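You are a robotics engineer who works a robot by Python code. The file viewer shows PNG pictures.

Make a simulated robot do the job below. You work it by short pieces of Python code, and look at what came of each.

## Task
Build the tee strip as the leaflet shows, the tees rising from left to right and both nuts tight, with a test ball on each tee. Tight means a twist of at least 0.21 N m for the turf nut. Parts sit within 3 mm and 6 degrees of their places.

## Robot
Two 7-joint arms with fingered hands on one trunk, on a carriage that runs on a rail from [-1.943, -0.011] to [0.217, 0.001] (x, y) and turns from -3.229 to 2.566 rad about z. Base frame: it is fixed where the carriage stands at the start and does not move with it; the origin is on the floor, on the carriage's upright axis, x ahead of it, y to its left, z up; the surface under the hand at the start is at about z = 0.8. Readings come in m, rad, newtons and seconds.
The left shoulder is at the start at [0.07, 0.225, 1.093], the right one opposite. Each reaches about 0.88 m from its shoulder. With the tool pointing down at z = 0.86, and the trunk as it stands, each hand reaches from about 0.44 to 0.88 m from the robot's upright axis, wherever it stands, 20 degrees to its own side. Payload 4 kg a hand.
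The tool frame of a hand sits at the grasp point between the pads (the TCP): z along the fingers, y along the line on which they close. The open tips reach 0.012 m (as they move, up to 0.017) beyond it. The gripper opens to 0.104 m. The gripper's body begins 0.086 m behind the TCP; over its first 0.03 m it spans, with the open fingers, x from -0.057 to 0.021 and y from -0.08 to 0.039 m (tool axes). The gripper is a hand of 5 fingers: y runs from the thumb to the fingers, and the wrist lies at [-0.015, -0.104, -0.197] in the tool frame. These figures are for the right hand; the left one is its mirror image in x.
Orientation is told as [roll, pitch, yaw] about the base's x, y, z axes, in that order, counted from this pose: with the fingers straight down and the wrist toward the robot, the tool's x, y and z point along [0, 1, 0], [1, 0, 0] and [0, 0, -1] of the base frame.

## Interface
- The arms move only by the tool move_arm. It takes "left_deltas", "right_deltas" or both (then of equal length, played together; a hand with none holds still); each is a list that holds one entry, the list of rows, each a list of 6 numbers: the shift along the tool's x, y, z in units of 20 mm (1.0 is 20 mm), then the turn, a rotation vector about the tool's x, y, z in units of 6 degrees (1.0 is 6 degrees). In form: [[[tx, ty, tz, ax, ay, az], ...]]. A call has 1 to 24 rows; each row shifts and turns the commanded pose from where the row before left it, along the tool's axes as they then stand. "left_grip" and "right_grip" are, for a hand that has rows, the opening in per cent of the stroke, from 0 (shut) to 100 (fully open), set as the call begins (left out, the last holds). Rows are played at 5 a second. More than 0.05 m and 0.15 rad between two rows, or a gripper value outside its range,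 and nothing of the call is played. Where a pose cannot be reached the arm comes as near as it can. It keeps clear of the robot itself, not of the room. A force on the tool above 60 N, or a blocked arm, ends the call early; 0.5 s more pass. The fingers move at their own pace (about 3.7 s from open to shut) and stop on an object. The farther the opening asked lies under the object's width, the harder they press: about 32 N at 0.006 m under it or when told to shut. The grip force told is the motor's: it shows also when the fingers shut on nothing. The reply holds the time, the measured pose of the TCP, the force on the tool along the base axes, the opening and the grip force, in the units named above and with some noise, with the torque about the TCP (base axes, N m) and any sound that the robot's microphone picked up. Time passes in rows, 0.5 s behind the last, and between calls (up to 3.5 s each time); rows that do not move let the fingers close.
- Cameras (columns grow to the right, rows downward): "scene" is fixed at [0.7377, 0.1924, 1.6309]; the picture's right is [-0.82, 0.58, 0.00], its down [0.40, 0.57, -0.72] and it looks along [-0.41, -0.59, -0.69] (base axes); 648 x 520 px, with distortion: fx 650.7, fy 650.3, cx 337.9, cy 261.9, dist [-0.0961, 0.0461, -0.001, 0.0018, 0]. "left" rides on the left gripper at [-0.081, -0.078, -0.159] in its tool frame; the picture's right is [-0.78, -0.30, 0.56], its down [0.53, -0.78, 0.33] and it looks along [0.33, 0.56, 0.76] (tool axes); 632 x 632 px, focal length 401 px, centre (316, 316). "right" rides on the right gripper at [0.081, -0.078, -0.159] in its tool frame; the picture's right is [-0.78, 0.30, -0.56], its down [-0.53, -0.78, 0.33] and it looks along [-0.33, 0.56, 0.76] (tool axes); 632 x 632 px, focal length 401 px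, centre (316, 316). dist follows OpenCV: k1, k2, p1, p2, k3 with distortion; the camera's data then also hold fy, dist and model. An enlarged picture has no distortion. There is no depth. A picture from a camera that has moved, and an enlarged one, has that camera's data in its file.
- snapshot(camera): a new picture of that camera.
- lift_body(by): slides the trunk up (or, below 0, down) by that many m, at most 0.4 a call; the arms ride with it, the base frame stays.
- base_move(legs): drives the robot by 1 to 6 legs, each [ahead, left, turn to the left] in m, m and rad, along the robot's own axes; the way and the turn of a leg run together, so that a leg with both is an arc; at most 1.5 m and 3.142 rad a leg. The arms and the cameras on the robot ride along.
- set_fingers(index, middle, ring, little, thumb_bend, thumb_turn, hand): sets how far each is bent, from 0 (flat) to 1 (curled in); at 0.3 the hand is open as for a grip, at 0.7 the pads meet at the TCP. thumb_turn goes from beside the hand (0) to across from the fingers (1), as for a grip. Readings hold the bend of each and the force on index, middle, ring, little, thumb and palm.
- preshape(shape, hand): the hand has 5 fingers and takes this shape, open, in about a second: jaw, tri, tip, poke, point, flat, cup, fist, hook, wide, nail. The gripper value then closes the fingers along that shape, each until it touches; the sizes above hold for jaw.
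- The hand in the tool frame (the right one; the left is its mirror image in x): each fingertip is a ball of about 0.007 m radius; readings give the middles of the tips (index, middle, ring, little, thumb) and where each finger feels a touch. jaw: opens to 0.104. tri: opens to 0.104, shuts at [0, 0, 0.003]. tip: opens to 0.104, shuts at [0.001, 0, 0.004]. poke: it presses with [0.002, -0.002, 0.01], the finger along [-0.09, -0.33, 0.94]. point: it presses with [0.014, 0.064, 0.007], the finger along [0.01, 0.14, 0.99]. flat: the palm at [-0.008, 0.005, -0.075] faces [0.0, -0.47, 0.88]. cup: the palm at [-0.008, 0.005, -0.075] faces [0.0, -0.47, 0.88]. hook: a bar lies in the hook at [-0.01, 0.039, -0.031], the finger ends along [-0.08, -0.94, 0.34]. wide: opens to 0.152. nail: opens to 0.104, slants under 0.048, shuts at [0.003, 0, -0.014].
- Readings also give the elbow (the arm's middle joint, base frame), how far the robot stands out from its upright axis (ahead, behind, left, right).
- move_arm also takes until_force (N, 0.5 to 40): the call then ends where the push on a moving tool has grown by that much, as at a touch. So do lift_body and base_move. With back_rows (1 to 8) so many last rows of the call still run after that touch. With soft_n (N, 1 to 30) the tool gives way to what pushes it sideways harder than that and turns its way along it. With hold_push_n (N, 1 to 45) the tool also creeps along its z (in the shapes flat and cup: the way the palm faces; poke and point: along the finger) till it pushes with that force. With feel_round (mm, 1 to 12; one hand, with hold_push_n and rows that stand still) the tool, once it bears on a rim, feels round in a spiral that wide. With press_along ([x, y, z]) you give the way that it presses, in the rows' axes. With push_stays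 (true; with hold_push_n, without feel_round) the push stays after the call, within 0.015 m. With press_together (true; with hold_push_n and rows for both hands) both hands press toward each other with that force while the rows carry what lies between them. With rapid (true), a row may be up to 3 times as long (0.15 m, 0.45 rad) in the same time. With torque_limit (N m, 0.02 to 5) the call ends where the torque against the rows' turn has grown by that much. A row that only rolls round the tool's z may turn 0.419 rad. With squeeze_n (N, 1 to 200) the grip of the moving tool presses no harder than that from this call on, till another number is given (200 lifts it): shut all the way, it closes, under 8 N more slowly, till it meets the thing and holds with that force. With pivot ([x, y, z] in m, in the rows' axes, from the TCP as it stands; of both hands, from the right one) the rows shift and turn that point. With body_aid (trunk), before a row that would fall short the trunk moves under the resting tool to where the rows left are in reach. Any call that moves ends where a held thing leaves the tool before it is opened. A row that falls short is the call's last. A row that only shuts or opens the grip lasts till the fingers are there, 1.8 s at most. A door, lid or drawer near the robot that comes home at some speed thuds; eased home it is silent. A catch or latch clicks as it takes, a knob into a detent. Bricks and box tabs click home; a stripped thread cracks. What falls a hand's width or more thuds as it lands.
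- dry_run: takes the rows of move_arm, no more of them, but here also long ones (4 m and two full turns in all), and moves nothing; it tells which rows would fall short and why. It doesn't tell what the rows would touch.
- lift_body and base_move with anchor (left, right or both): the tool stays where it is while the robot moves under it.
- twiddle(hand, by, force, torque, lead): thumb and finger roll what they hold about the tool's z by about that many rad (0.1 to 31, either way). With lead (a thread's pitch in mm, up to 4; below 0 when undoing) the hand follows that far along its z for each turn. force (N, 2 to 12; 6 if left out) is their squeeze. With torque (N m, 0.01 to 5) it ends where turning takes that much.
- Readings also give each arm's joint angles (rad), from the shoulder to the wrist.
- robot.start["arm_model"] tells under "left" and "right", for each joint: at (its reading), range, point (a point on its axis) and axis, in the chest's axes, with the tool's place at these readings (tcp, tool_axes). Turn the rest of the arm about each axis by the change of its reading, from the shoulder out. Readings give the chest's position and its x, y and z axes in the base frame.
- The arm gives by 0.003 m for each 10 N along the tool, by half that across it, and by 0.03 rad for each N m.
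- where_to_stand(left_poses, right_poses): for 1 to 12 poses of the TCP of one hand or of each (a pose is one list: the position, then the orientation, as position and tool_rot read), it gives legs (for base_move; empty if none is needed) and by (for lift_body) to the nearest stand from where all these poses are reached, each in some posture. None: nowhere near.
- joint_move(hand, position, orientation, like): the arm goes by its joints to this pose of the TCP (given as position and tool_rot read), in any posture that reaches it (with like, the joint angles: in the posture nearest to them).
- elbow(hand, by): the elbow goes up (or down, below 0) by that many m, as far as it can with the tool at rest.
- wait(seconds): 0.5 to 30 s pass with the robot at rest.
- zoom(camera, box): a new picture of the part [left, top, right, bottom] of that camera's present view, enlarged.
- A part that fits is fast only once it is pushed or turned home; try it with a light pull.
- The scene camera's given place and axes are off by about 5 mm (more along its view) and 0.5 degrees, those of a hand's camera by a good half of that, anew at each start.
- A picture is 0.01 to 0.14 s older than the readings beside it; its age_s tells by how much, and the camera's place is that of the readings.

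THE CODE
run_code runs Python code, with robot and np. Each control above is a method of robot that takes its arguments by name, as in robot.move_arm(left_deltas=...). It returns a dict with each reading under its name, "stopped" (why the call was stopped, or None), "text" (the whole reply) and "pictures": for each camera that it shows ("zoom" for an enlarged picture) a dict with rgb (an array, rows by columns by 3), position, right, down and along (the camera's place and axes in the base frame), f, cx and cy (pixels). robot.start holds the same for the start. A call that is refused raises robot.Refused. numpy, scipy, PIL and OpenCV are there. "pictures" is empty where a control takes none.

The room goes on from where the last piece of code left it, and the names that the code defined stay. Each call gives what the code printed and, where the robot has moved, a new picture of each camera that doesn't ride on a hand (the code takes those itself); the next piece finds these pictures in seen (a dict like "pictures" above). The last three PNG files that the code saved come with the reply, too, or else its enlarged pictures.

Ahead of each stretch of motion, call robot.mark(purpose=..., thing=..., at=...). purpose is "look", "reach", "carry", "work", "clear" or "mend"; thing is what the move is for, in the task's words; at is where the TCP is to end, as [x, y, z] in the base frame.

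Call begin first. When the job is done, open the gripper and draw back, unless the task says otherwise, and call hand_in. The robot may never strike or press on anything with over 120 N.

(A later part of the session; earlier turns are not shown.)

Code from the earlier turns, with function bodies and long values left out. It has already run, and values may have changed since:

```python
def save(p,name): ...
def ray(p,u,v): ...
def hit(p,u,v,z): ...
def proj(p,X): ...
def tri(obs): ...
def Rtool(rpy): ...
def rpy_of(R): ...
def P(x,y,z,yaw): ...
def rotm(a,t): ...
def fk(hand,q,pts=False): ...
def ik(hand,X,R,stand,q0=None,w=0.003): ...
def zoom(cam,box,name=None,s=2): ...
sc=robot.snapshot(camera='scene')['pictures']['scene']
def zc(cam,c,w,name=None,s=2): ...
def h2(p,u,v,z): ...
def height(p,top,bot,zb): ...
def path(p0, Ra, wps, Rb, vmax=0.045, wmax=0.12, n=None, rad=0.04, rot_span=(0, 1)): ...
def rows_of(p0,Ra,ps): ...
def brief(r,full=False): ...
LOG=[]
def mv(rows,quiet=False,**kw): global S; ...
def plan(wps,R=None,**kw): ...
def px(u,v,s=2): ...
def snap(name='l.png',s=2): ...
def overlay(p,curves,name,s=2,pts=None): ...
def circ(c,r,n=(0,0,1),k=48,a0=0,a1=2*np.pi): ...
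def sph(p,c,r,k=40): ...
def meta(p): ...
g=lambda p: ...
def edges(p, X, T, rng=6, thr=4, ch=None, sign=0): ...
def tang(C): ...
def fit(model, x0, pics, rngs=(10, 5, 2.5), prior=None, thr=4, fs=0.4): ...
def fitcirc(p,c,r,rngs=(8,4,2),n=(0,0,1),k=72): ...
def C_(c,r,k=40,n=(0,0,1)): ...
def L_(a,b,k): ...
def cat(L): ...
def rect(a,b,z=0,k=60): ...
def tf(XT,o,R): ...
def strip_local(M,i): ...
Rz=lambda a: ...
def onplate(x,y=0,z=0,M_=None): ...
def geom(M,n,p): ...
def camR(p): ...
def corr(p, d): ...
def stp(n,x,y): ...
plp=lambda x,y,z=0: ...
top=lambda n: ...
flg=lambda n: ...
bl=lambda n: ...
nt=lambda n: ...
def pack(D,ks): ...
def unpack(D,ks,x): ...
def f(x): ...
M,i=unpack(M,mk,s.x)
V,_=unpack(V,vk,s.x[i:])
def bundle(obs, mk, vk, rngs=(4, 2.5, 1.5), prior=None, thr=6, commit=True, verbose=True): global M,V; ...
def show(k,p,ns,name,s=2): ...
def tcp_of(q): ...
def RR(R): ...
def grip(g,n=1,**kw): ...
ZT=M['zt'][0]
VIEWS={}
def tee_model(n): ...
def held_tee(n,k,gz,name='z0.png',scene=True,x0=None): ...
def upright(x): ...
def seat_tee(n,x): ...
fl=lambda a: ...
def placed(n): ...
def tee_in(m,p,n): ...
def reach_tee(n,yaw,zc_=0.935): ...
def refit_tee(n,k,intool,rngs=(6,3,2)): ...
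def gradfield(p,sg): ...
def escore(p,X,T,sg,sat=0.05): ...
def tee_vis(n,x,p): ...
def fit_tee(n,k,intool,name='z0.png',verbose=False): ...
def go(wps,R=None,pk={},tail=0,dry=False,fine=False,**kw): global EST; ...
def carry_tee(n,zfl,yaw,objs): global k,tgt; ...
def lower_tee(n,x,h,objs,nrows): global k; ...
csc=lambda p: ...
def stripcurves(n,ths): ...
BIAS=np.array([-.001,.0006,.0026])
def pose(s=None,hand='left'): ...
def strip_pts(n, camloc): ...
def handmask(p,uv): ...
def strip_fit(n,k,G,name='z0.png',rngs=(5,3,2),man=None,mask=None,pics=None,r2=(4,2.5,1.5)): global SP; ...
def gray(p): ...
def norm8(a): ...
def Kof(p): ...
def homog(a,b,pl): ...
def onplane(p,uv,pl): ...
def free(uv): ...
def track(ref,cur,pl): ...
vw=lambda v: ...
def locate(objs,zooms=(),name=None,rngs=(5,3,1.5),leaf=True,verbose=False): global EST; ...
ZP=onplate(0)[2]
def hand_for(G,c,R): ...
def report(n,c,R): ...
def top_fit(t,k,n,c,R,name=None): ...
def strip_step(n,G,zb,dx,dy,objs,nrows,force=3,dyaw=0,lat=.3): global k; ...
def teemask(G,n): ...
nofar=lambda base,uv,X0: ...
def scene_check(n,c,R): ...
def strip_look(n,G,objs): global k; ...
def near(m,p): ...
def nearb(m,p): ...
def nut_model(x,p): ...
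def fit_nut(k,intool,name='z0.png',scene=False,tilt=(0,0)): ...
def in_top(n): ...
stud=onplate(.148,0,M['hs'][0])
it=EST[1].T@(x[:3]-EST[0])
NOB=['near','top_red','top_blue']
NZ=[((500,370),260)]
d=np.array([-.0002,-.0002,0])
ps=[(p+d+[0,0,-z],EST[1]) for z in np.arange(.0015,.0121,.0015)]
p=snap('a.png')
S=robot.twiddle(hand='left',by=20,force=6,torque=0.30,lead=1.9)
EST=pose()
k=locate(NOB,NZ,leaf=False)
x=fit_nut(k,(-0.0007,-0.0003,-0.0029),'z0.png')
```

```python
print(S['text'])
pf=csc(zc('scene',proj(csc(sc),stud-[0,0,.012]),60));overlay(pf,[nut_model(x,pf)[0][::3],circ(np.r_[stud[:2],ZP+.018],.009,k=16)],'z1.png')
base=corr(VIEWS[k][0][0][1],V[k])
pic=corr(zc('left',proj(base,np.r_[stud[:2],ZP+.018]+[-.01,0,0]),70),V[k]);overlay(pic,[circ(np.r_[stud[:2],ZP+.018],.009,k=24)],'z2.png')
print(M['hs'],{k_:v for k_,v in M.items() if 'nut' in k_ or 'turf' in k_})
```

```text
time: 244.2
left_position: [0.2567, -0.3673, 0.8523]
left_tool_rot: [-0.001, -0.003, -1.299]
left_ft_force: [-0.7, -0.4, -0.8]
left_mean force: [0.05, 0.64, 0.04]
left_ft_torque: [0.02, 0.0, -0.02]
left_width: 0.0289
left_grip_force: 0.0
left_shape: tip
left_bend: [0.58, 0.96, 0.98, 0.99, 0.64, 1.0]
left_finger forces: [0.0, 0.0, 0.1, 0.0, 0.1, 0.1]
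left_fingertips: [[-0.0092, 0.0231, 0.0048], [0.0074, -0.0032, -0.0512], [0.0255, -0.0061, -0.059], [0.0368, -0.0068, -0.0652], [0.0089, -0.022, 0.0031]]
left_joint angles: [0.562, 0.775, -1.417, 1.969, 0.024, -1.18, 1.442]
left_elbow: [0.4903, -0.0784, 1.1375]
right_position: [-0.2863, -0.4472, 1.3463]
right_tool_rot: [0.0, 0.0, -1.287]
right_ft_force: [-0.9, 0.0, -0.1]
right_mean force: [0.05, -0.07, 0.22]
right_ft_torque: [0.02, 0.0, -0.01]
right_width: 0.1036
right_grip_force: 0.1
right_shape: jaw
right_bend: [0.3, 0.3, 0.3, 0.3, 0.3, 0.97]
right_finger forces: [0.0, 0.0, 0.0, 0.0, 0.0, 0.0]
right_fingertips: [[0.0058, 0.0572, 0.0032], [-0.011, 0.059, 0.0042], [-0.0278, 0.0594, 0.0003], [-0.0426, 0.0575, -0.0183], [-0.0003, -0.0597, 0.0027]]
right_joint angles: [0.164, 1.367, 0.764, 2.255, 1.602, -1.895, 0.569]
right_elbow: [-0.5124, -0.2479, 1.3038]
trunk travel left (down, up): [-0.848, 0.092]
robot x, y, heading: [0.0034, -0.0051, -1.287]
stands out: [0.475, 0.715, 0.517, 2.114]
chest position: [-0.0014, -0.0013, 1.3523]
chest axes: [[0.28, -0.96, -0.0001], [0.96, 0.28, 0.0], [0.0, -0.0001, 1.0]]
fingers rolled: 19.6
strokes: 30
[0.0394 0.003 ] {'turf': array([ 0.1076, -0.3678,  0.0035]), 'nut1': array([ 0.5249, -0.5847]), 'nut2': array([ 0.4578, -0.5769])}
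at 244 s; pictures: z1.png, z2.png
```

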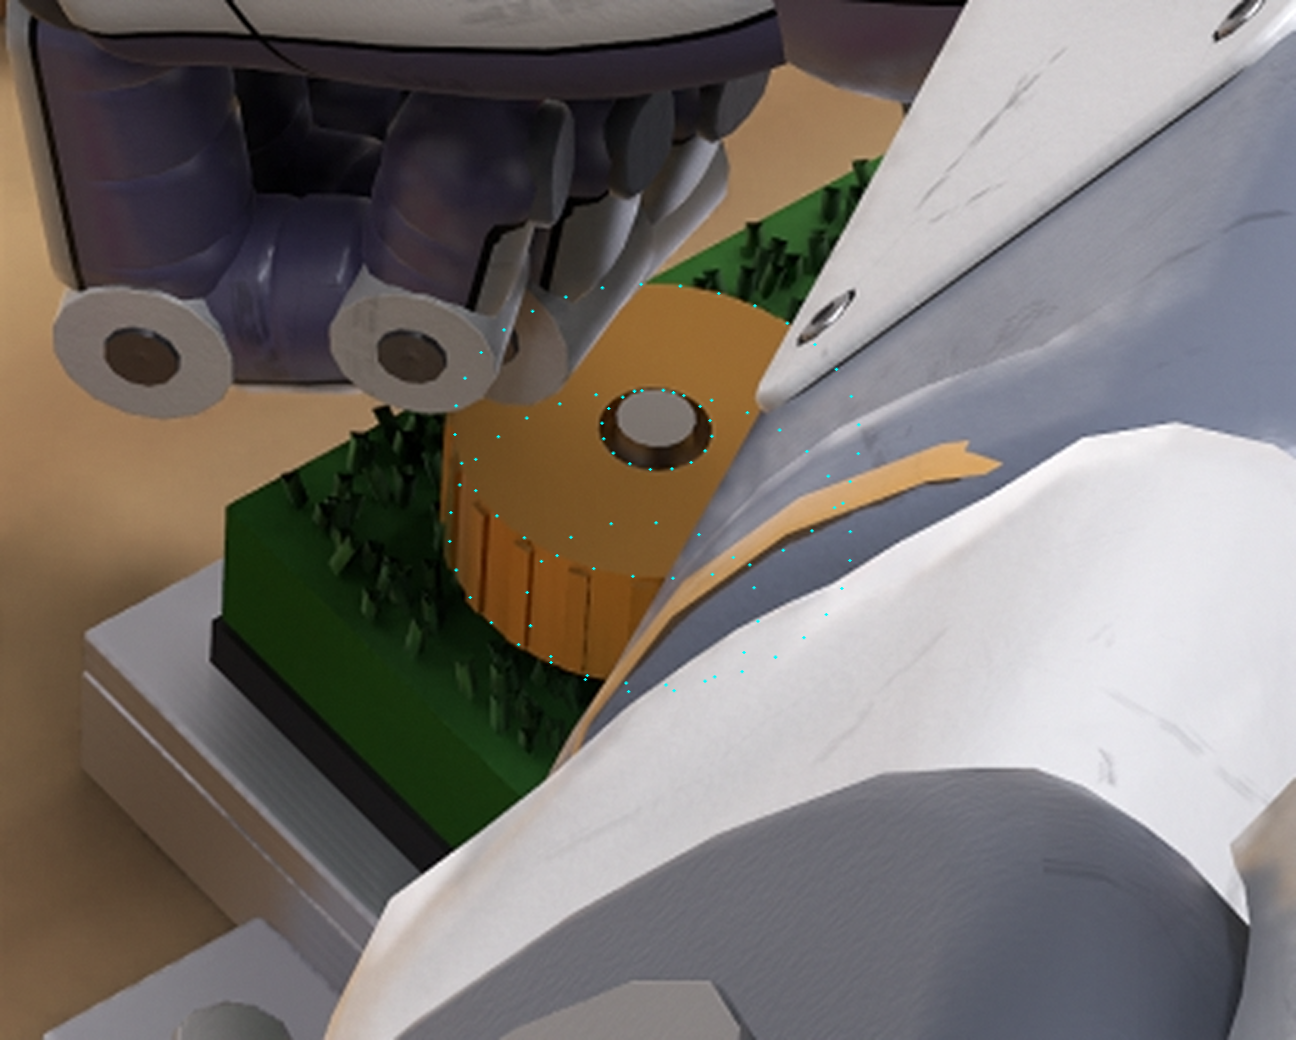

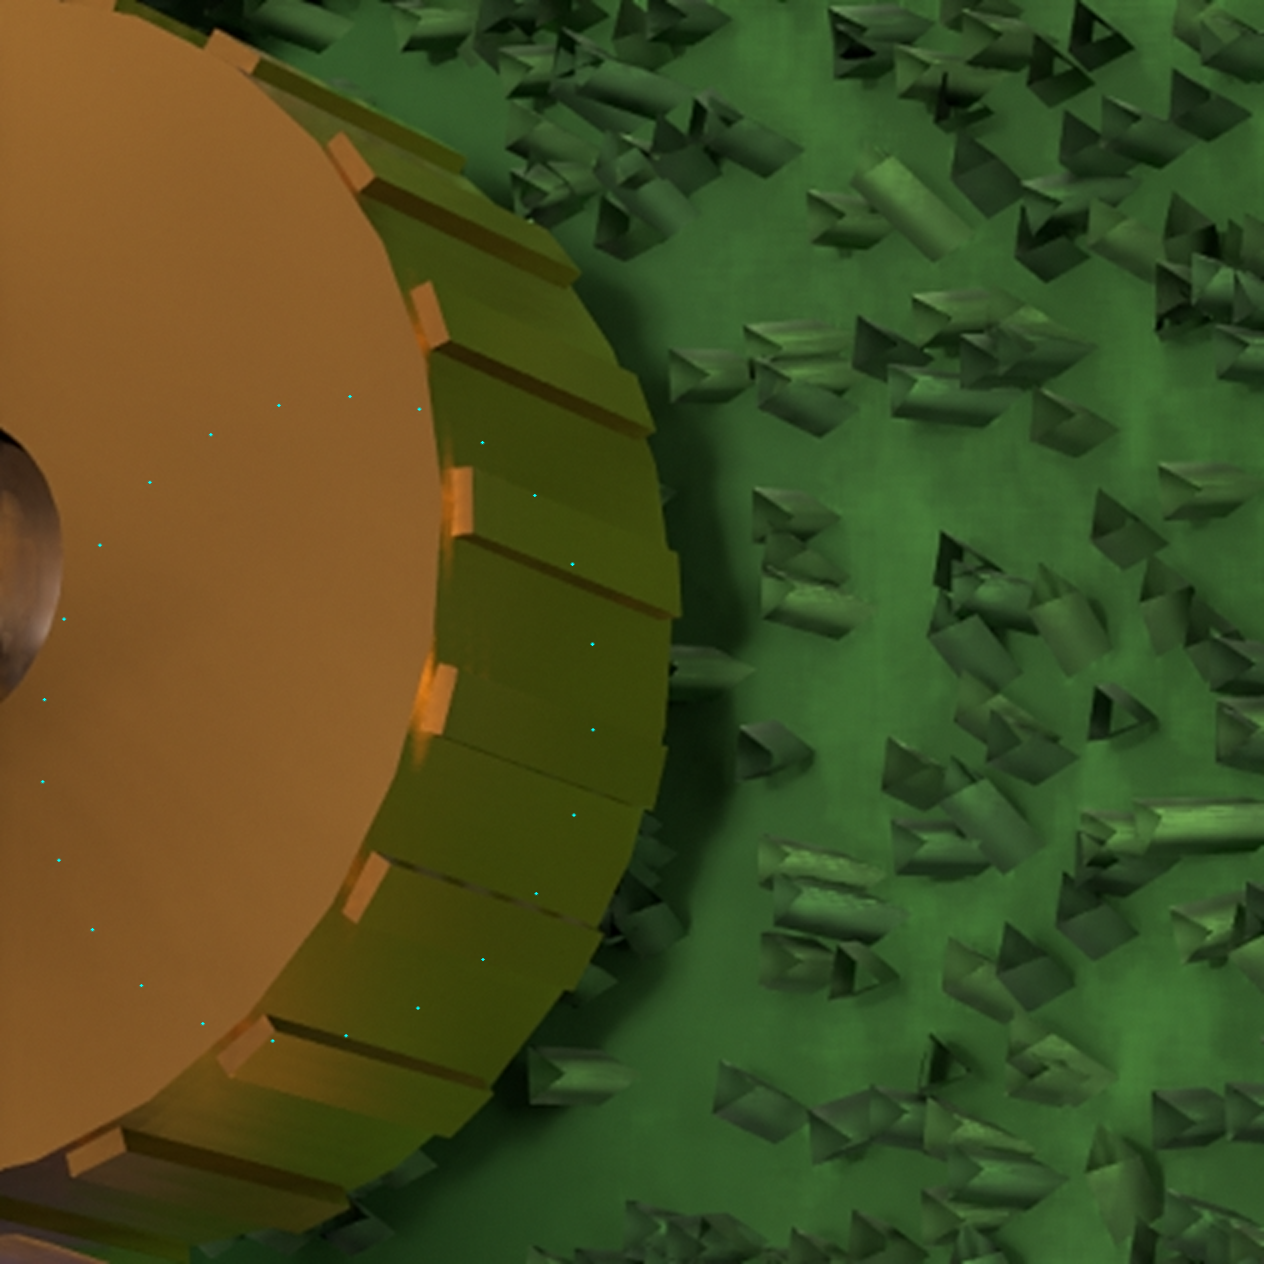

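```python
robot.mark(purpose="work",thing="first turf nut: tighten by the wrist",at=fl(EST[0]))
grip(0,squeeze_n=16);print(S['left_fingertips'],S['left_touch'])
mv([[0,0,0,0,0,0.045/np.radians(6)]]*24,torque_limit=0.28)
brief(S,True);print(S['left_touch']);EST=pose()
p=snap('a.png')
```

```text
t 246.4 stop: None pos [0.2568, -0.3671, 0.8522] rot [-0.001, -0.002, -1.301] F [-0.4, 2.6, -0.9] T [0.03, 0.02, 0.0] w 0.0265 gf 16.1 ff [12.7, 0.0, 0.0, 0.0, 15.3, 0.0]
    ['left_mean force: [-0.04, 0.9, -0.09]', 'left_touch: [[0.0008, 0.0158, 0.0032], -, -, -, [-0.0003, -0.0142, 0.0034]]', 'right_mean force: [0.09, 0.06, -0.12]', "left joints allow a turn about the tool's z of: [1.222, -1.571]"]
[[0.0008, 0.0206, 0.0025], [0.008, -0.003, -0.0593], [0.025, -0.0054, -0.0651], [0.0368, -0.0061, -0.0706], [-0.0001, -0.0195, 0.0023]] [[0.0008, 0.0158, 0.0032], None, None, None, [-0.0003, -0.0142, 0.0034]]
t 252.4 stop: stopped in row 14 (left hand): the torque grew by the amount asked; the commanded pose is now the measured one pos [0.2563, -0.3676, 0.8524] rot [0.003, -0.004, -1.854] F [0.1, 3.4, -0.7] T [0.03, 0.01, 0.25] w 0.0269 gf 16.2 ff [14.7, 0.1, 0.1, 0.1, 17.3, 0.0]
    ['left_touch: [[-0.0008, 0.0158, 0.0032], -, -, -, [0.0012, -0.0149, 0.0029]]', "left joints allow a turn about the tool's z of: [0.698, -2.269]", 'stopped in row 14 (left hand): the torque grew by the amount asked; the commanded pose is now the measured one']
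t 252.4 stop: stopped in row 14 (left hand): the torque grew by the amount asked; the commanded pose is now the measured one pos [0.2563, -0.3676, 0.8524] rot [0.003, -0.004, -1.854] F [0.1, 3.4, -0.7] T [0.03, 0.01, 0.25] w 0.0269 gf 16.2 ff [14.7, 0.1, 0.1, 0.1, 17.3, 0.0]
    ['left_touch: [[-0.0008, 0.0158, 0.0032], -, -, -, [0.0012, -0.0149, 0.0029]]', "left joints allow a turn about the tool's z of: [0.698, -2.269]", 'stopped in row 14 (left hand): the torque grew by the amount asked; the commanded pose is now the measured one']
   q [0.742, 0.894, -1.578, 1.927, 0.237, -0.714, 0.979] elbow [0.522, -0.0799, 1.1832] tips [[0.0008, 0.0206, 0.0025], [0.0078, -0.002, -0.0582], [0.0244, -0.0041, -0.0648], [0.0373, -0.0054, -0.0721], [0.0004, -0.0198, 0.0031]] chest [-0.0002, 0.0005, 1.3526]
[[-0.0008, 0.0158, 0.0032], None, None, None, [0.0012, -0.0149, 0.0029]]
at 252 s; pictures: scene, a.png
```

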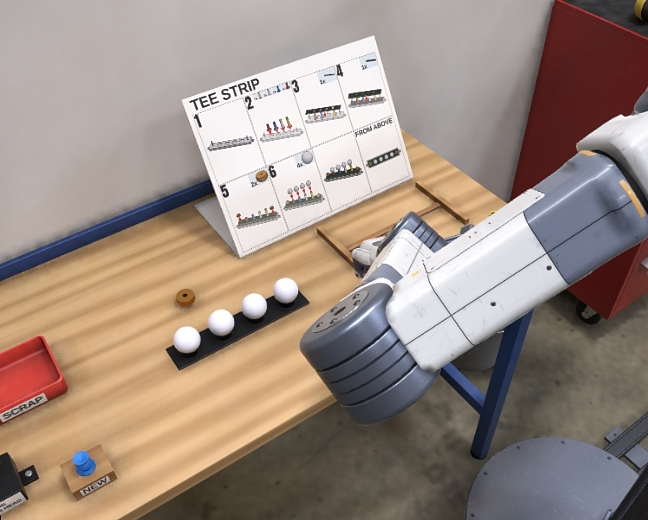

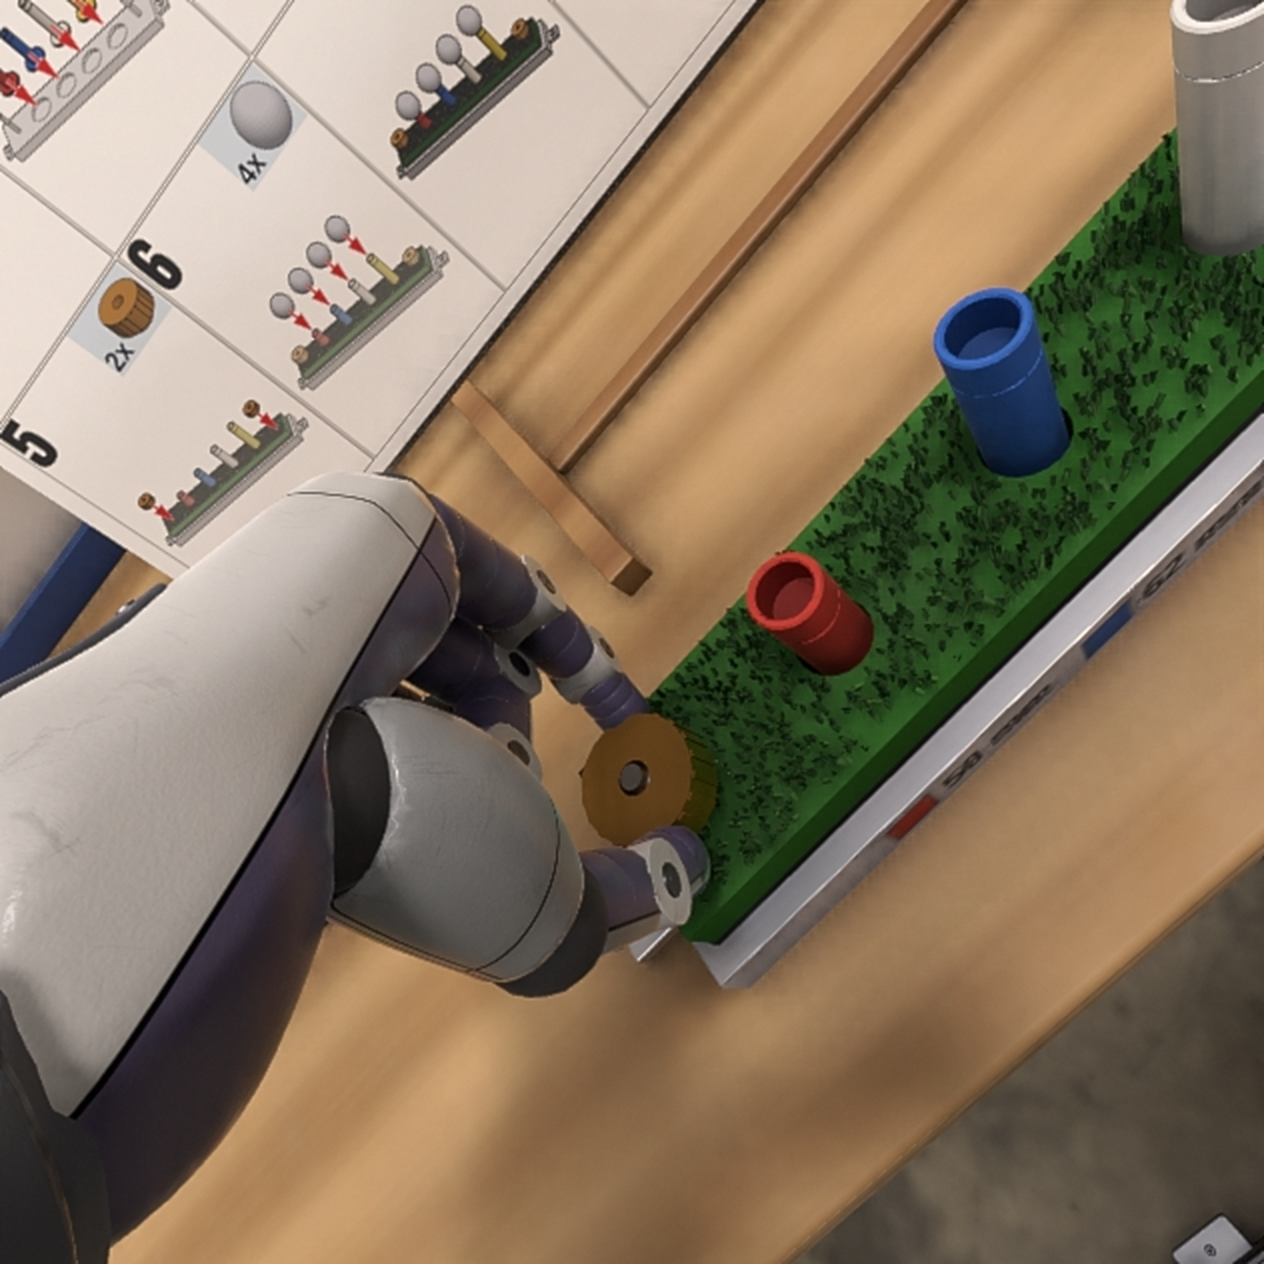

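```python
def tq(n=8):
    L=[]
    for i in range(n):
        r=robot.snapshot(camera='left')
        if 'left_ft_torque' in r: L.append(r['left_ft_torque']+r['left_ft_force'])
    L=np.array(L);print('t',r.get('time'),'Tz',L[:,2] if len(L) else r['text'],L.mean(0) if len(L) else '')
tq()
k=locate(NOB,NZ,leaf=False)
x=fit_nut(k,(-0.0007,-0.0003,-0.0029),'z0.png')
```

```text
t None Tz taken 
V63 TCP by camera [ 0.256  -0.3679  0.8546] [ 0.0028 -0.0018 -1.8529] minus reading [ 0.0007 -0.0009 -0.0004] [-0.0002  0.0022  0.0011] 
nut top [ 0.2561 -0.3677  0.8572  0.0014 -0.0033] (126, 0.45, 0.82) of 146 in tool [ 0.     -0.0002 -0.0026] bottom minus stud top [ -0.1337   0.2625 -18.6741]
at 252 s; pictures: z0.png
```

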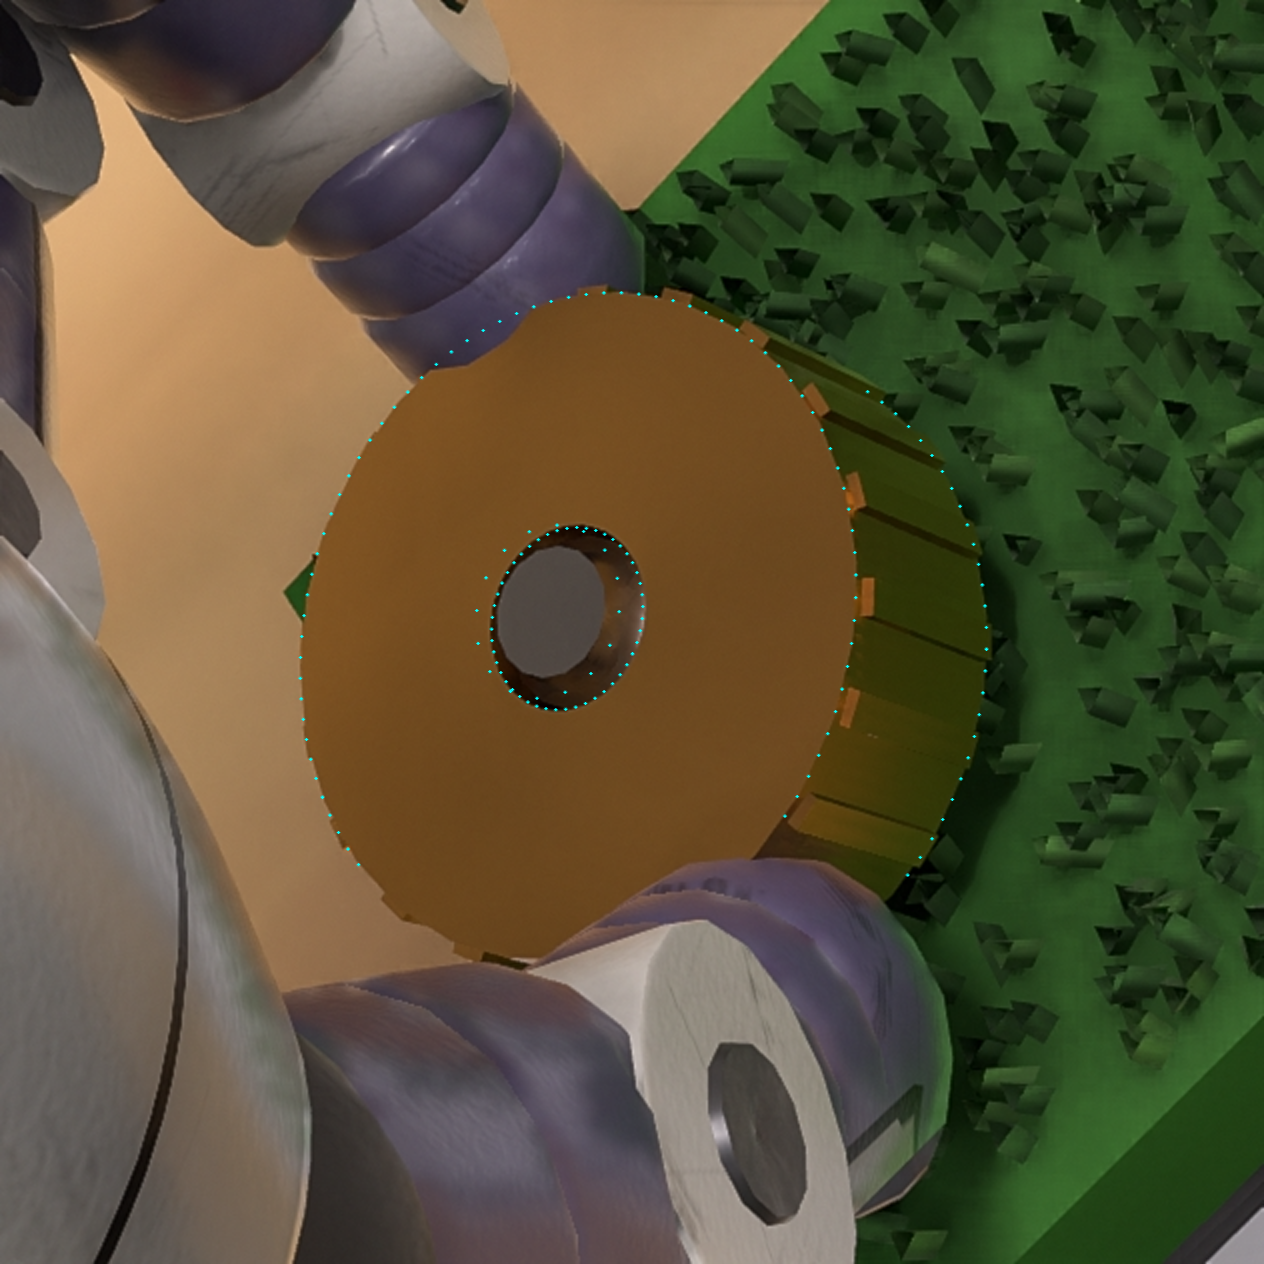

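```python
mv([[0,0,0,0,0,0.04/np.radians(6)]]*3,torque_limit=0.12)
EST=pose()
k=locate(NOB,NZ,leaf=False)
x=fit_nut(k,(0,-0.0003,-0.0027),'z0.png')
p=zc('left',(205,62),45,'z1.png')
```

```text
t 253.3 stop: None pos [0.2566, -0.3677, 0.8525] rot [0.004, -0.004, -1.969] F [0.8, 3.2, 0.2] T [-0.03, -0.01, 0.33] w 0.0269 gf 15.9 ff [15.4, 0.0, 0.0, 0.2, 19.0, 0.0]
    ['left_touch: [[-0.0013, 0.0164, 0.0034], -, -, -, [0.001, -0.0158, 0.0026]]', "left joints allow a turn about the tool's z of: [0.524, -2.269]"]
V64 TCP by camera [ 0.2563 -0.3679  0.8545] [ 0.0046 -0.0049 -1.9558] minus reading [ 0.0007 -0.0008 -0.0006] [ 0.0006 -0.0009  0.0132] 
nut top [ 0.2561 -0.3676  0.8573  0.0013 -0.0036] (131, 0.47, 0.76) of 145 in tool [-0.0003 -0.0002 -0.0028] bottom minus stud top [ -0.1305   0.363  -18.6496]
at 253 s; pictures: scene, z0.png, z1.png
```

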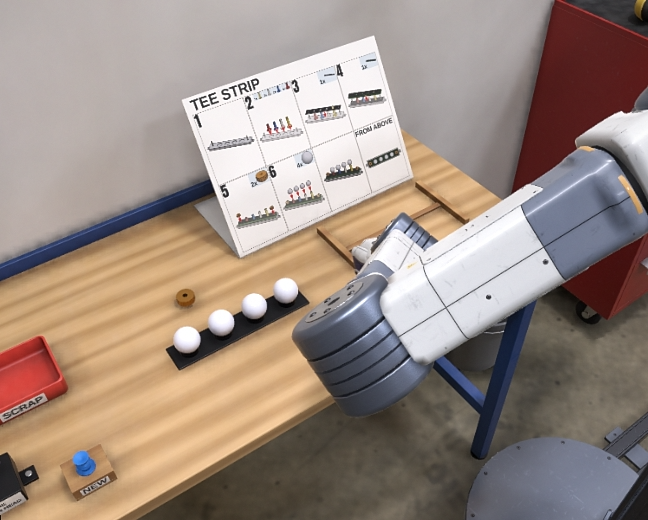

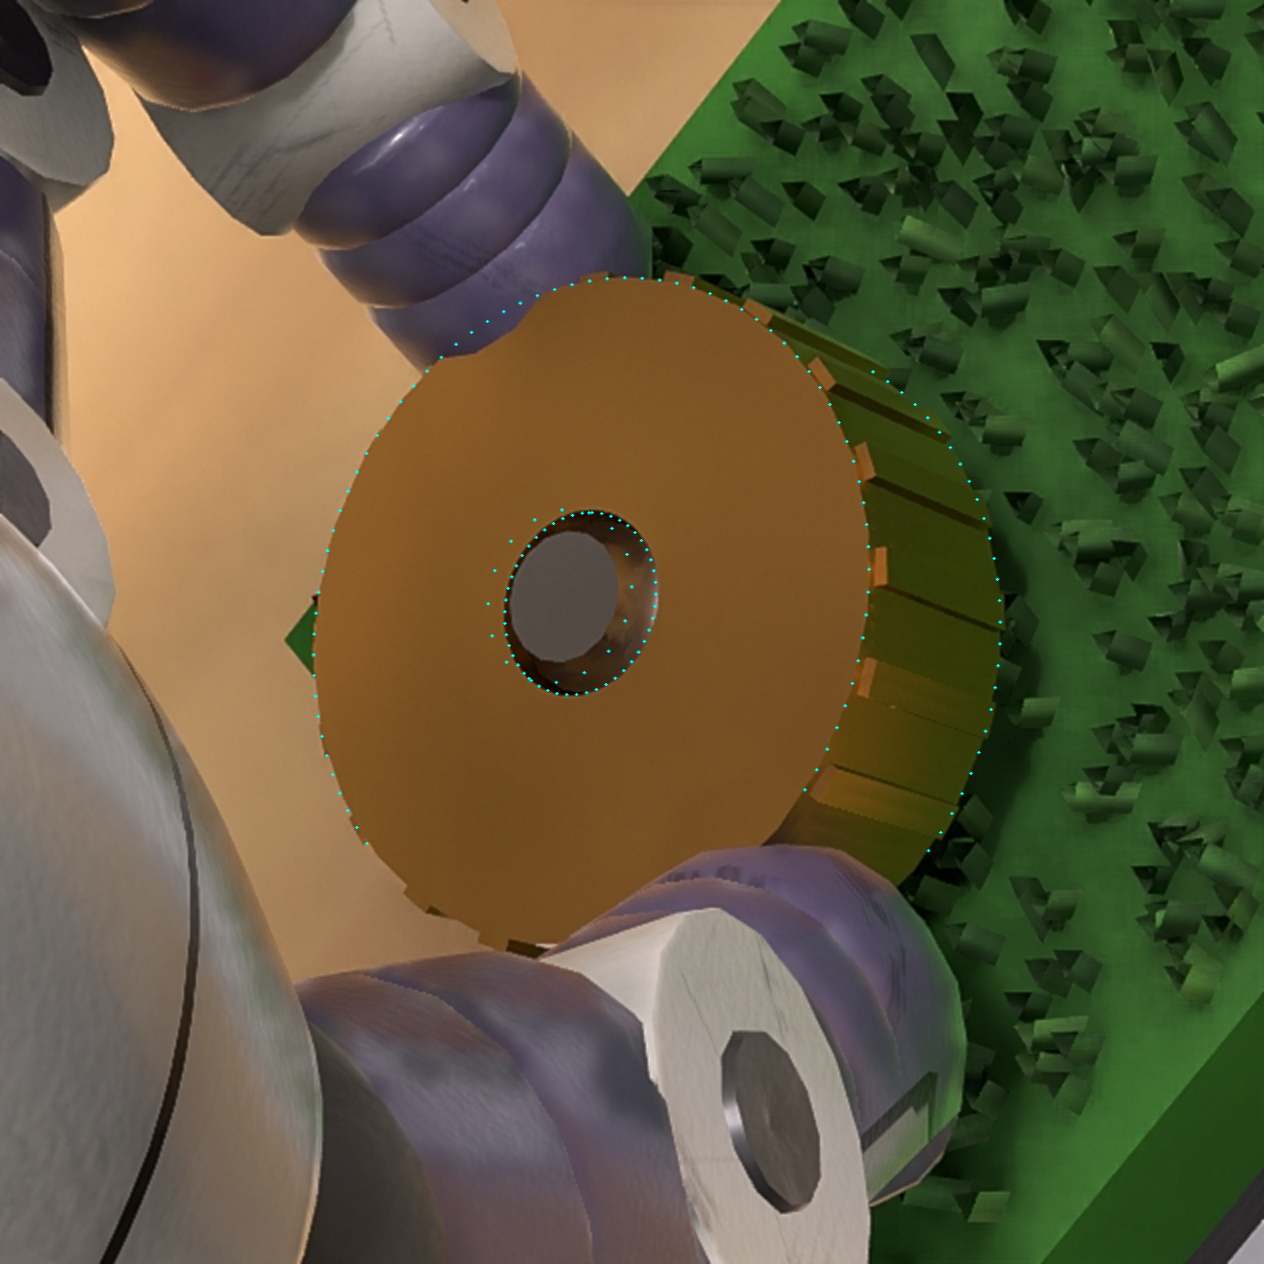

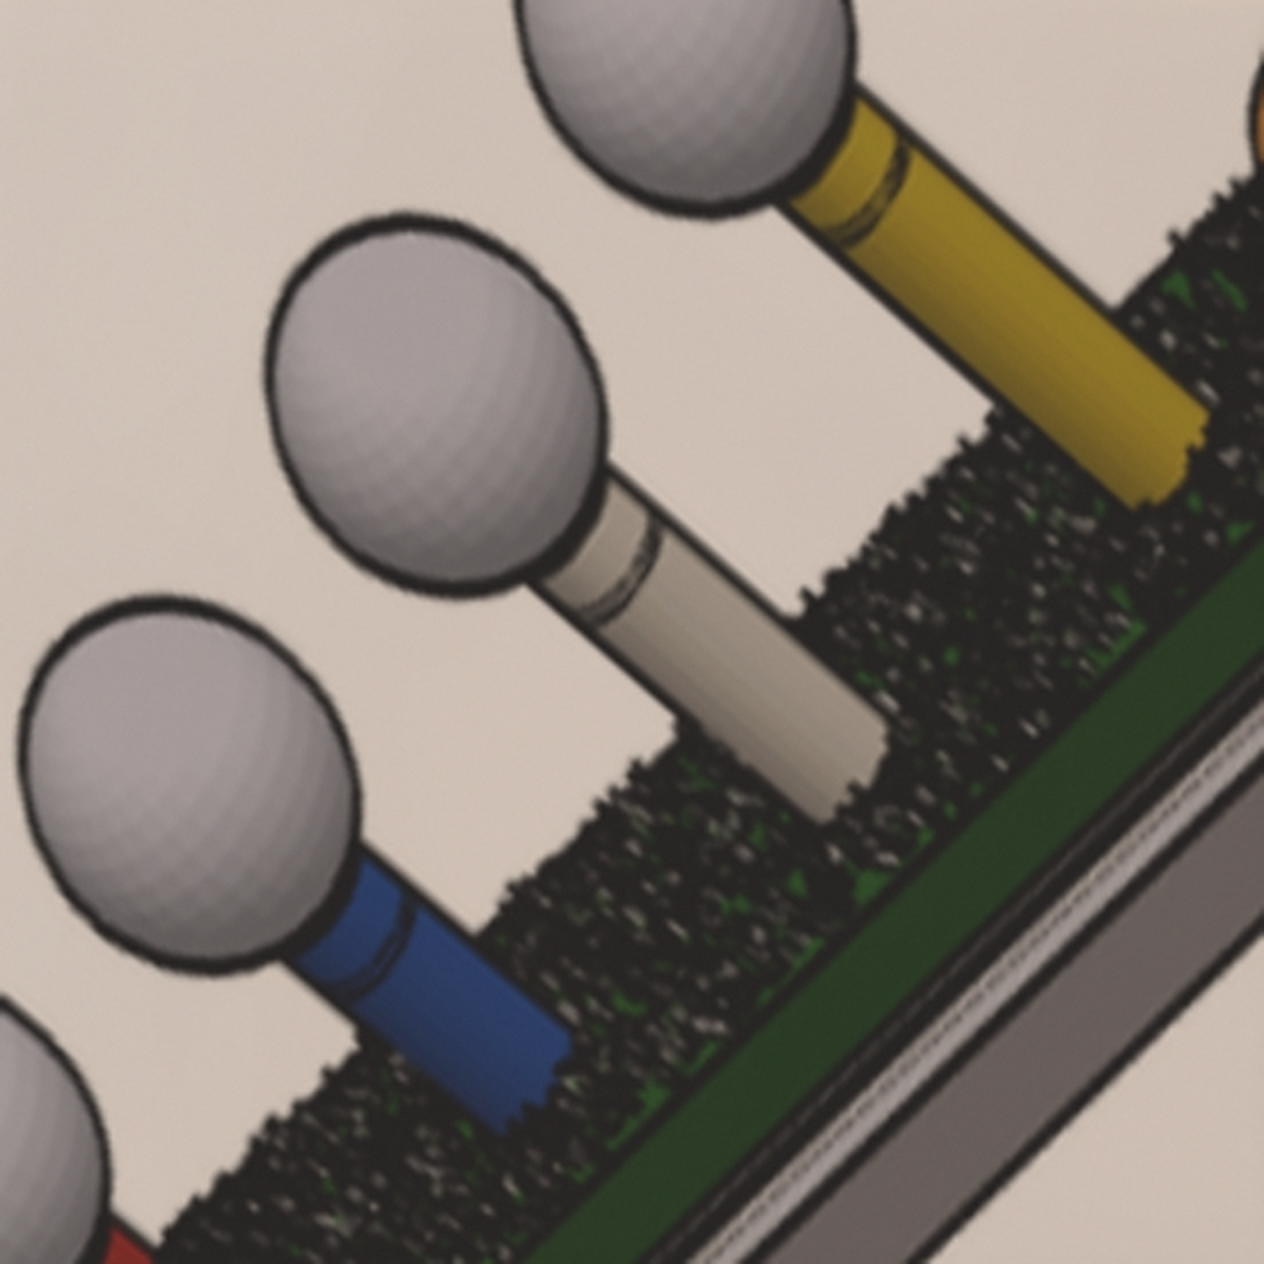

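```python
p=zc('left',(181,102),22,'z1.png');p=zc('left',(233,44),22,'z2.png')
for l in LOG[-14:]: print(l['time'],l['left_position'],l['left_tool_rot'],l['left_width'],l['left_joint angles'])
```

```text
122.1 [0.1083, -0.3663, 0.8494] [0.051, 0.03, -1.562] 0.0516 [0.656, 0.428, -1.606, 1.888, 0.03, -1.342, 1.346]
122.7 [0.107, -0.366, 0.853] [0.045, 0.022, -1.563] 0.0516 [0.654, 0.433, -1.604, 1.897, 0.023, -1.339, 1.349]
123.1 [0.1072, -0.3661, 0.8526] [0.046, 0.023, -1.554] 0.0516 [0.651, 0.431, -1.602, 1.895, 0.021, -1.344, 1.354]
125.0 [0.1059, -0.3647, 0.8362] [0.045, 0.023, -1.551] 0.0516 [0.628, 0.422, -1.609, 1.847, -0.007, -1.304, 1.363]
126.5 [0.108, -0.3657, 0.8336] [0.045, 0.023, -1.553] 0.0706 [0.627, 0.424, -1.609, 1.841, -0.009, -1.299, 1.363]
130.6 [0.4572, -0.5763, 0.8725] [0.008, -0.001, -1.253] 0.0705 [0.946, 0.628, -1.346, 1.093, 0.698, -0.689, 0.808]
133.9 [0.4593, -0.5774, 0.8172] [-0.005, -0.001, -1.249] 0.0395 [0.888, 0.524, -1.342, 0.876, 0.712, -0.548, 0.75]
135.5 [0.4613, -0.5768, 0.8161] [-0.003, -0.001, -1.249] 0.0278 [0.887, 0.524, -1.342, 0.874, 0.712, -0.546, 0.75]
139.0 [0.2582, -0.3687, 0.8771] [-0.001, -0.003, -1.299] 0.0262 [0.6, 0.799, -1.412, 2.039, 0.07, -1.23, 1.428]
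141.2 [0.2587, -0.3669, 0.8602] [-0.001, -0.003, -1.299] 0.0262 [0.576, 0.784, -1.417, 1.99, 0.038, -1.194, 1.438]
142.6 [0.2585, -0.3683, 0.858] [-0.001, -0.003, -1.301] 0.0266 [0.572, 0.78, -1.417, 1.983, 0.035, -1.19, 1.438]
246.4 [0.2568, -0.3671, 0.8522] [-0.001, -0.002, -1.301] 0.0265 [0.564, 0.775, -1.415, 1.967, 0.028, -1.18, 1.44]
252.4 [0.2563, -0.3676, 0.8524] [0.003, -0.004, -1.854] 0.0269 [0.742, 0.894, -1.578, 1.927, 0.237, -0.714, 0.979]
253.3 [0.2566, -0.3677, 0.8525] [0.004, -0.004, -1.969] 0.0269 [0.799, 0.904, -1.634, 1.908, 0.316, -0.623, 0.855]
at 253 s; pictures: z1.png, z2.png
```

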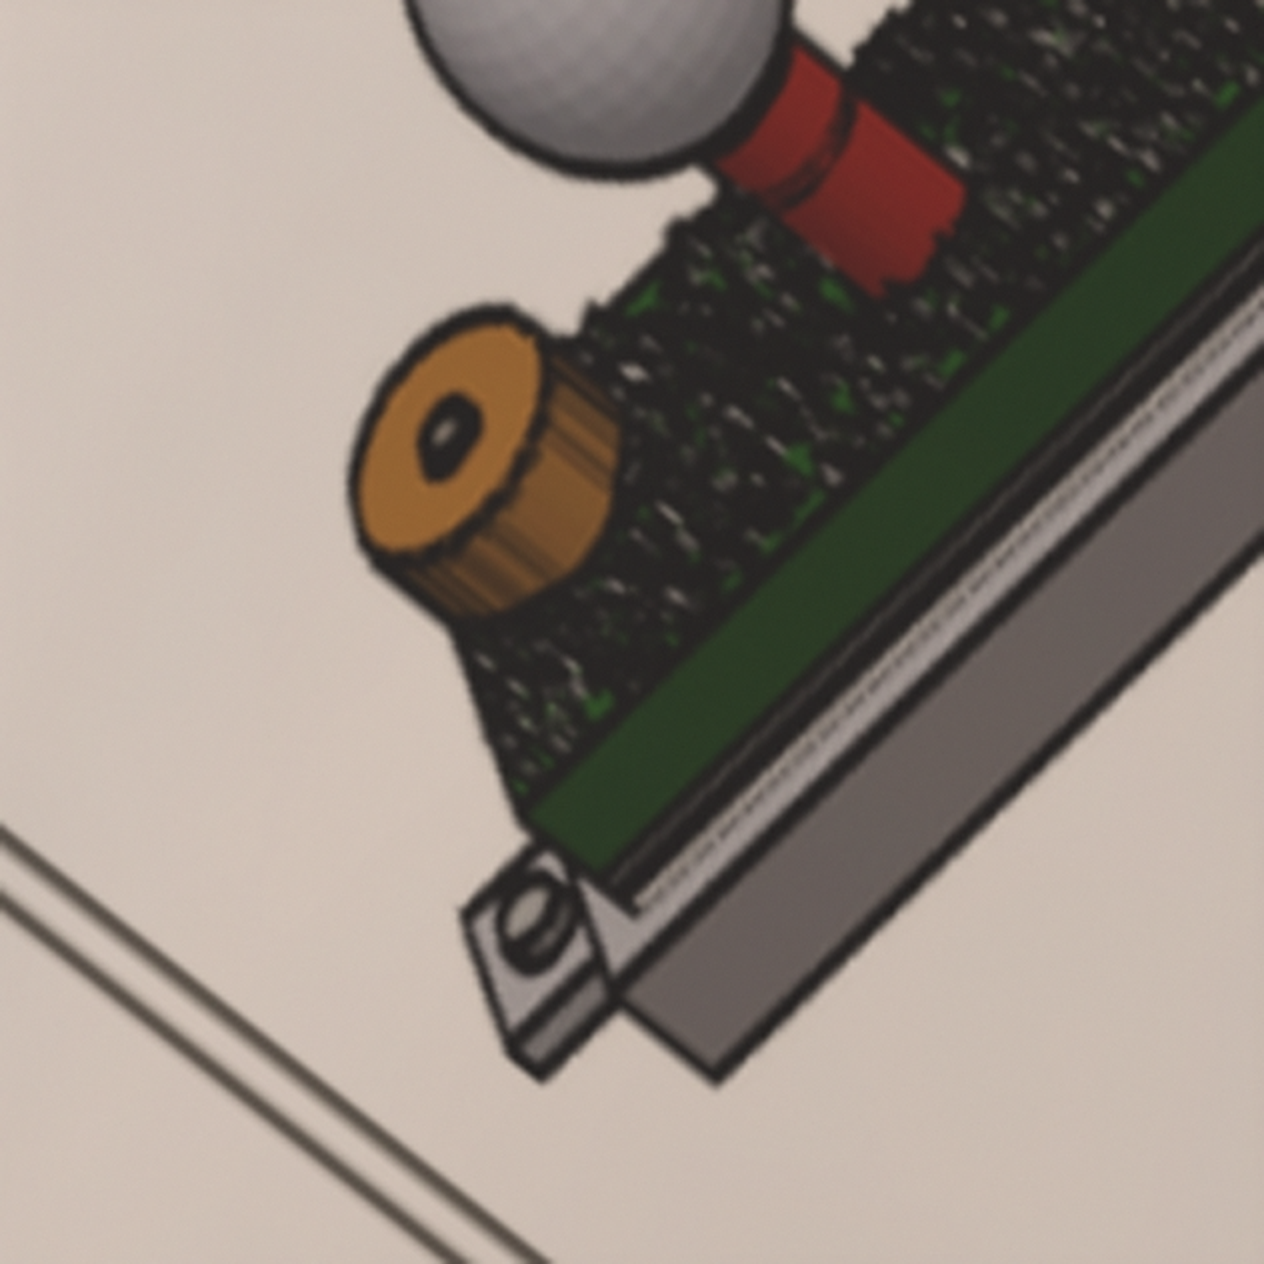

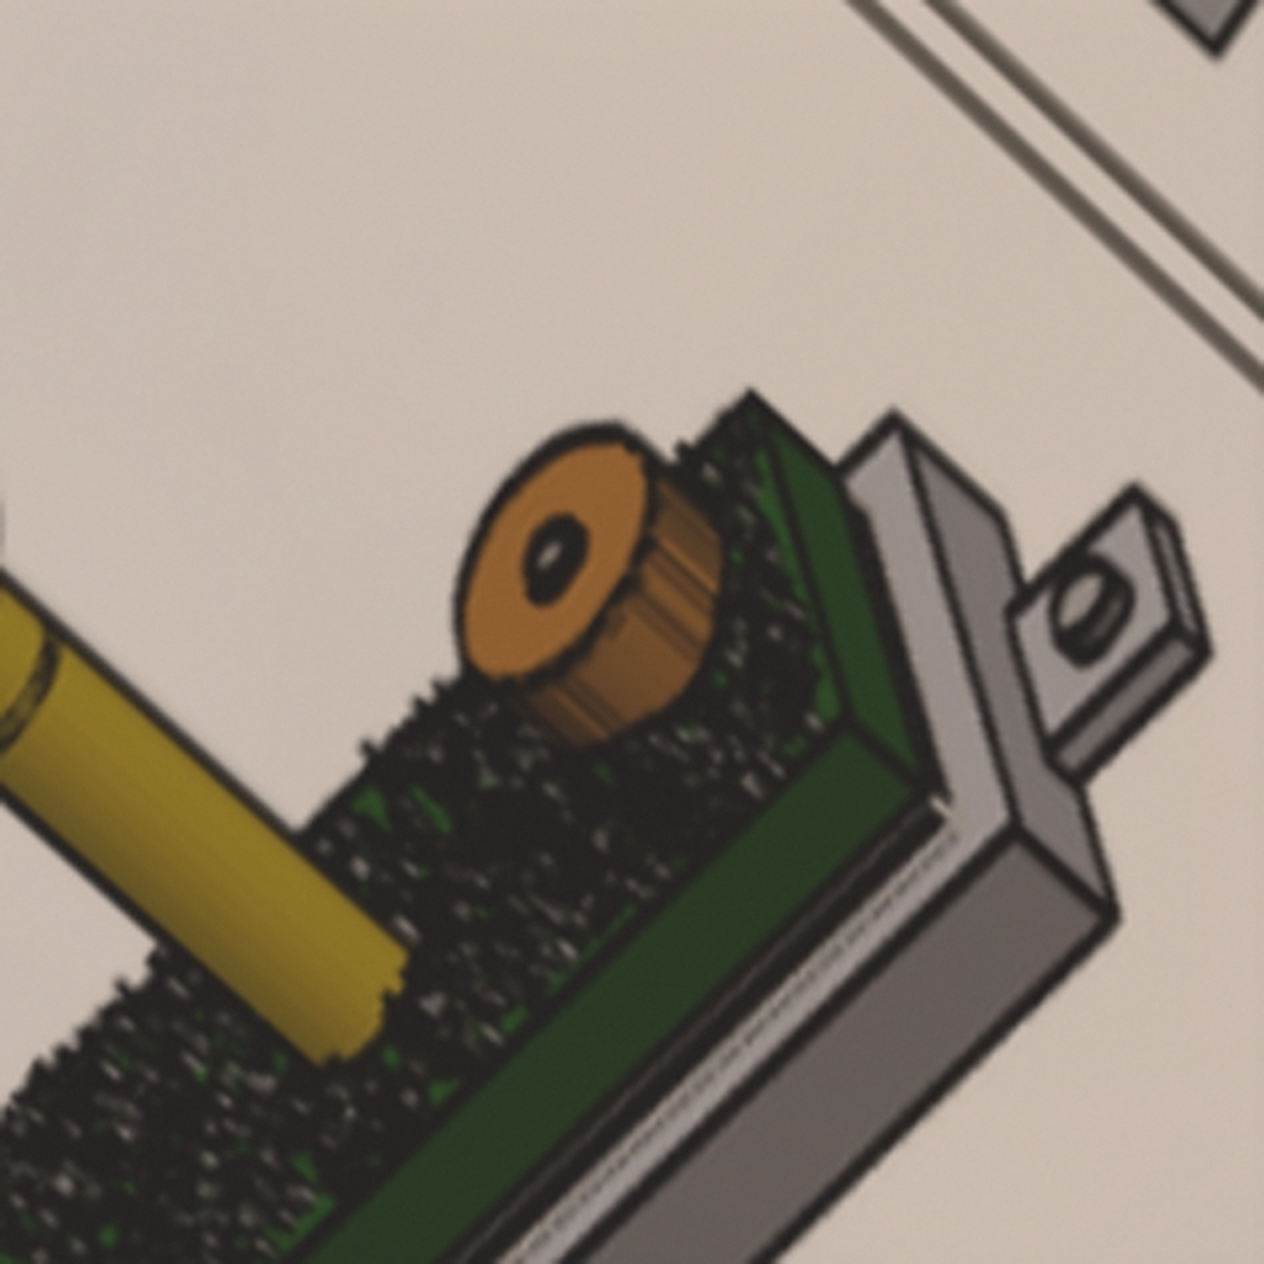

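```python
n1=np.r_[M['nut1'],ZT+0.0155]
p0=EST[0]
for yaw in (-1.25,-1.1):
    go([p0+[0,0,.07],n1+[0,0,.10],n1],yaw,dry=True)
studR=onplate(-.148,0,M['hs'][0]);print(studR)
print(robot.where_to_stand(left_poses=[[*fl(n1-BIAS),0,0,-1.15],[*fl(studR-BIAS),0,0,-2.1],[*fl(studR-BIAS),0,0,-2.4],[*fl(studR-BIAS),0,0,-2.8]])['text'])
```

```text
14 every row is in reach
left fingertips at the last pose, as now bent (base frame): [[0.525, -0.612, 0.812], [0.527, -0.588, 0.875], [0.543, -0.581, 0.881], [0.554, -0.576, 0.887], [0.514, -0.573, 0.813]]
14 every row is in reach
left fingertips at the last pose, as now bent (base frame): [[0.528, -0.611, 0.812], [0.526, -0.587, 0.875], [0.541, -0.578, 0.881], [0.551, -0.571, 0.887], [0.511, -0.574, 0.813]]
[-0.0398 -0.3685  0.8585]
legs: [[0.0254, 0.0892, 0.0]]
by: -0.2
at 253 s; pictures: scene
```

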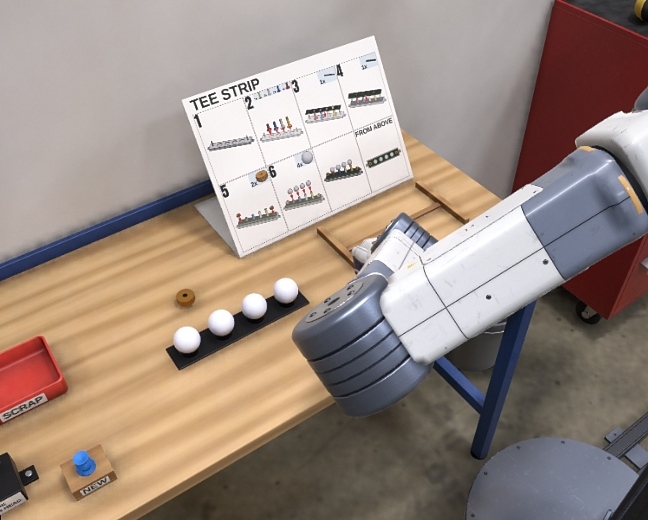

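```python
def chain(ps):
    rows=rows_of(EST[0],EST[1],[(np.array(p,float),RR(y)) for p,y in ps])
    print(len(rows),robot.dry_run(left_deltas=[rows])['text'])
chain([(p0+[0,0,.07],-1.9),(n1+[0,0,.09],-1.15),(n1,-1.15),(n1+[0,0,.09],-1.15),([.2,-.47,.95],-1.6),(studR+[0,0,.09],-2.12),(studR+[0,0,.002],-2.12),(studR+[0,0,-.004],-2.12),(studR+[0,0,-.004],-2.4),(studR+[0,0,-.004],-2.7)])
```

```text
10 every row is in reach
left fingertips at the last pose, as now bent (base frame): [[-0.058, -0.368, 0.848], [-0.034, -0.367, 0.911], [-0.025, -0.382, 0.917], [-0.018, -0.392, 0.923], [-0.021, -0.353, 0.849]]
at 253 s; pictures: scene
```

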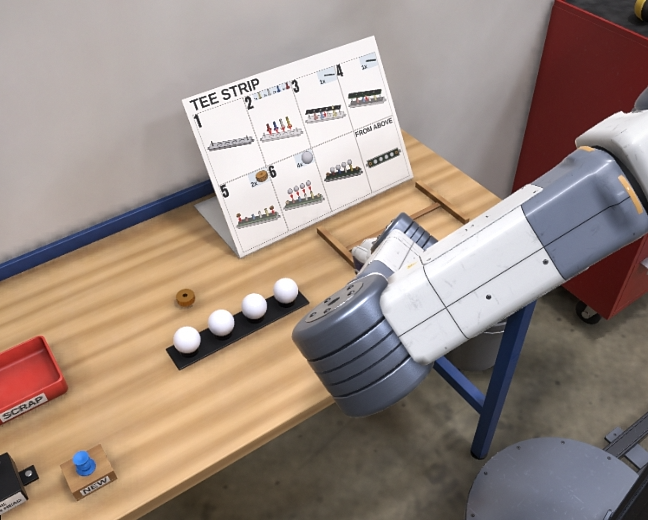

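```python
robot.mark(purpose="clear",thing="first turf nut",at=fl(EST[0]))
grip(40)
robot.mark(purpose="reach",thing="second turf nut",at=fl(n1))
p0=EST[0]
go([p0+[0,0,.065],n1+[0,0,.10],n1+[0,0,.05]],-1.2,fine=True)
k=locate(['nut1','ball1','ball2','ball3','ball4'],[],name='a.png',leaf=True)
print(M['nut1'])
```

```text
t 254.6 stop: None pos [0.2572, -0.3686, 0.8531] rot [0.003, -0.007, -1.98] F [0.3, -0.8, -0.3] T [0.0, 0.02, 0.03] w 0.0431 gf 0.0 ff [0.1, 0.0, 0.0, 0.0, 0.1, 0.0]
    ['left_mean force: [-1.22, 1.28, -0.22]', 'right_mean force: [-0.2, 0.07, 0.22]', "left joints allow a turn about the tool's z of: [0.524, -2.269]"]
t 258.1 stop: None pos [0.5198, -0.5921, 0.8663] rot [-0.002, -0.002, -1.231] F [0.3, -0.5, 1.0] T [0.0, 0.01, 0.01] w 0.0431 gf 0.0 ff [0.0, 0.0, 0.1, 0.0, 0.0, 0.0]
    ["left joints allow a turn about the tool's z of: [0.0, -1.047]"]
  (estimate reset to reading)
numpy/_core/fromnumeric.py:3860: RuntimeWarning: Mean of empty slice.
  return _methods._mean(a, axis=axis, dtype=dtype,
numpy/_core/_methods.py:144: RuntimeWarning: invalid value encountered in scalar divide
  ret = ret.dtype.type(ret / rcount)
V65 TCP by camera [ 0.5183 -0.5926  0.8679] [-0.0007  0.0007 -1.2296] minus reading [-0.0005 -0.0011 -0.001 ] [0.0013 0.0027 0.0014] ('leaf', 0, nan)
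[ 0.5249 -0.5847]
at 258 s; pictures: scene, a.png
```

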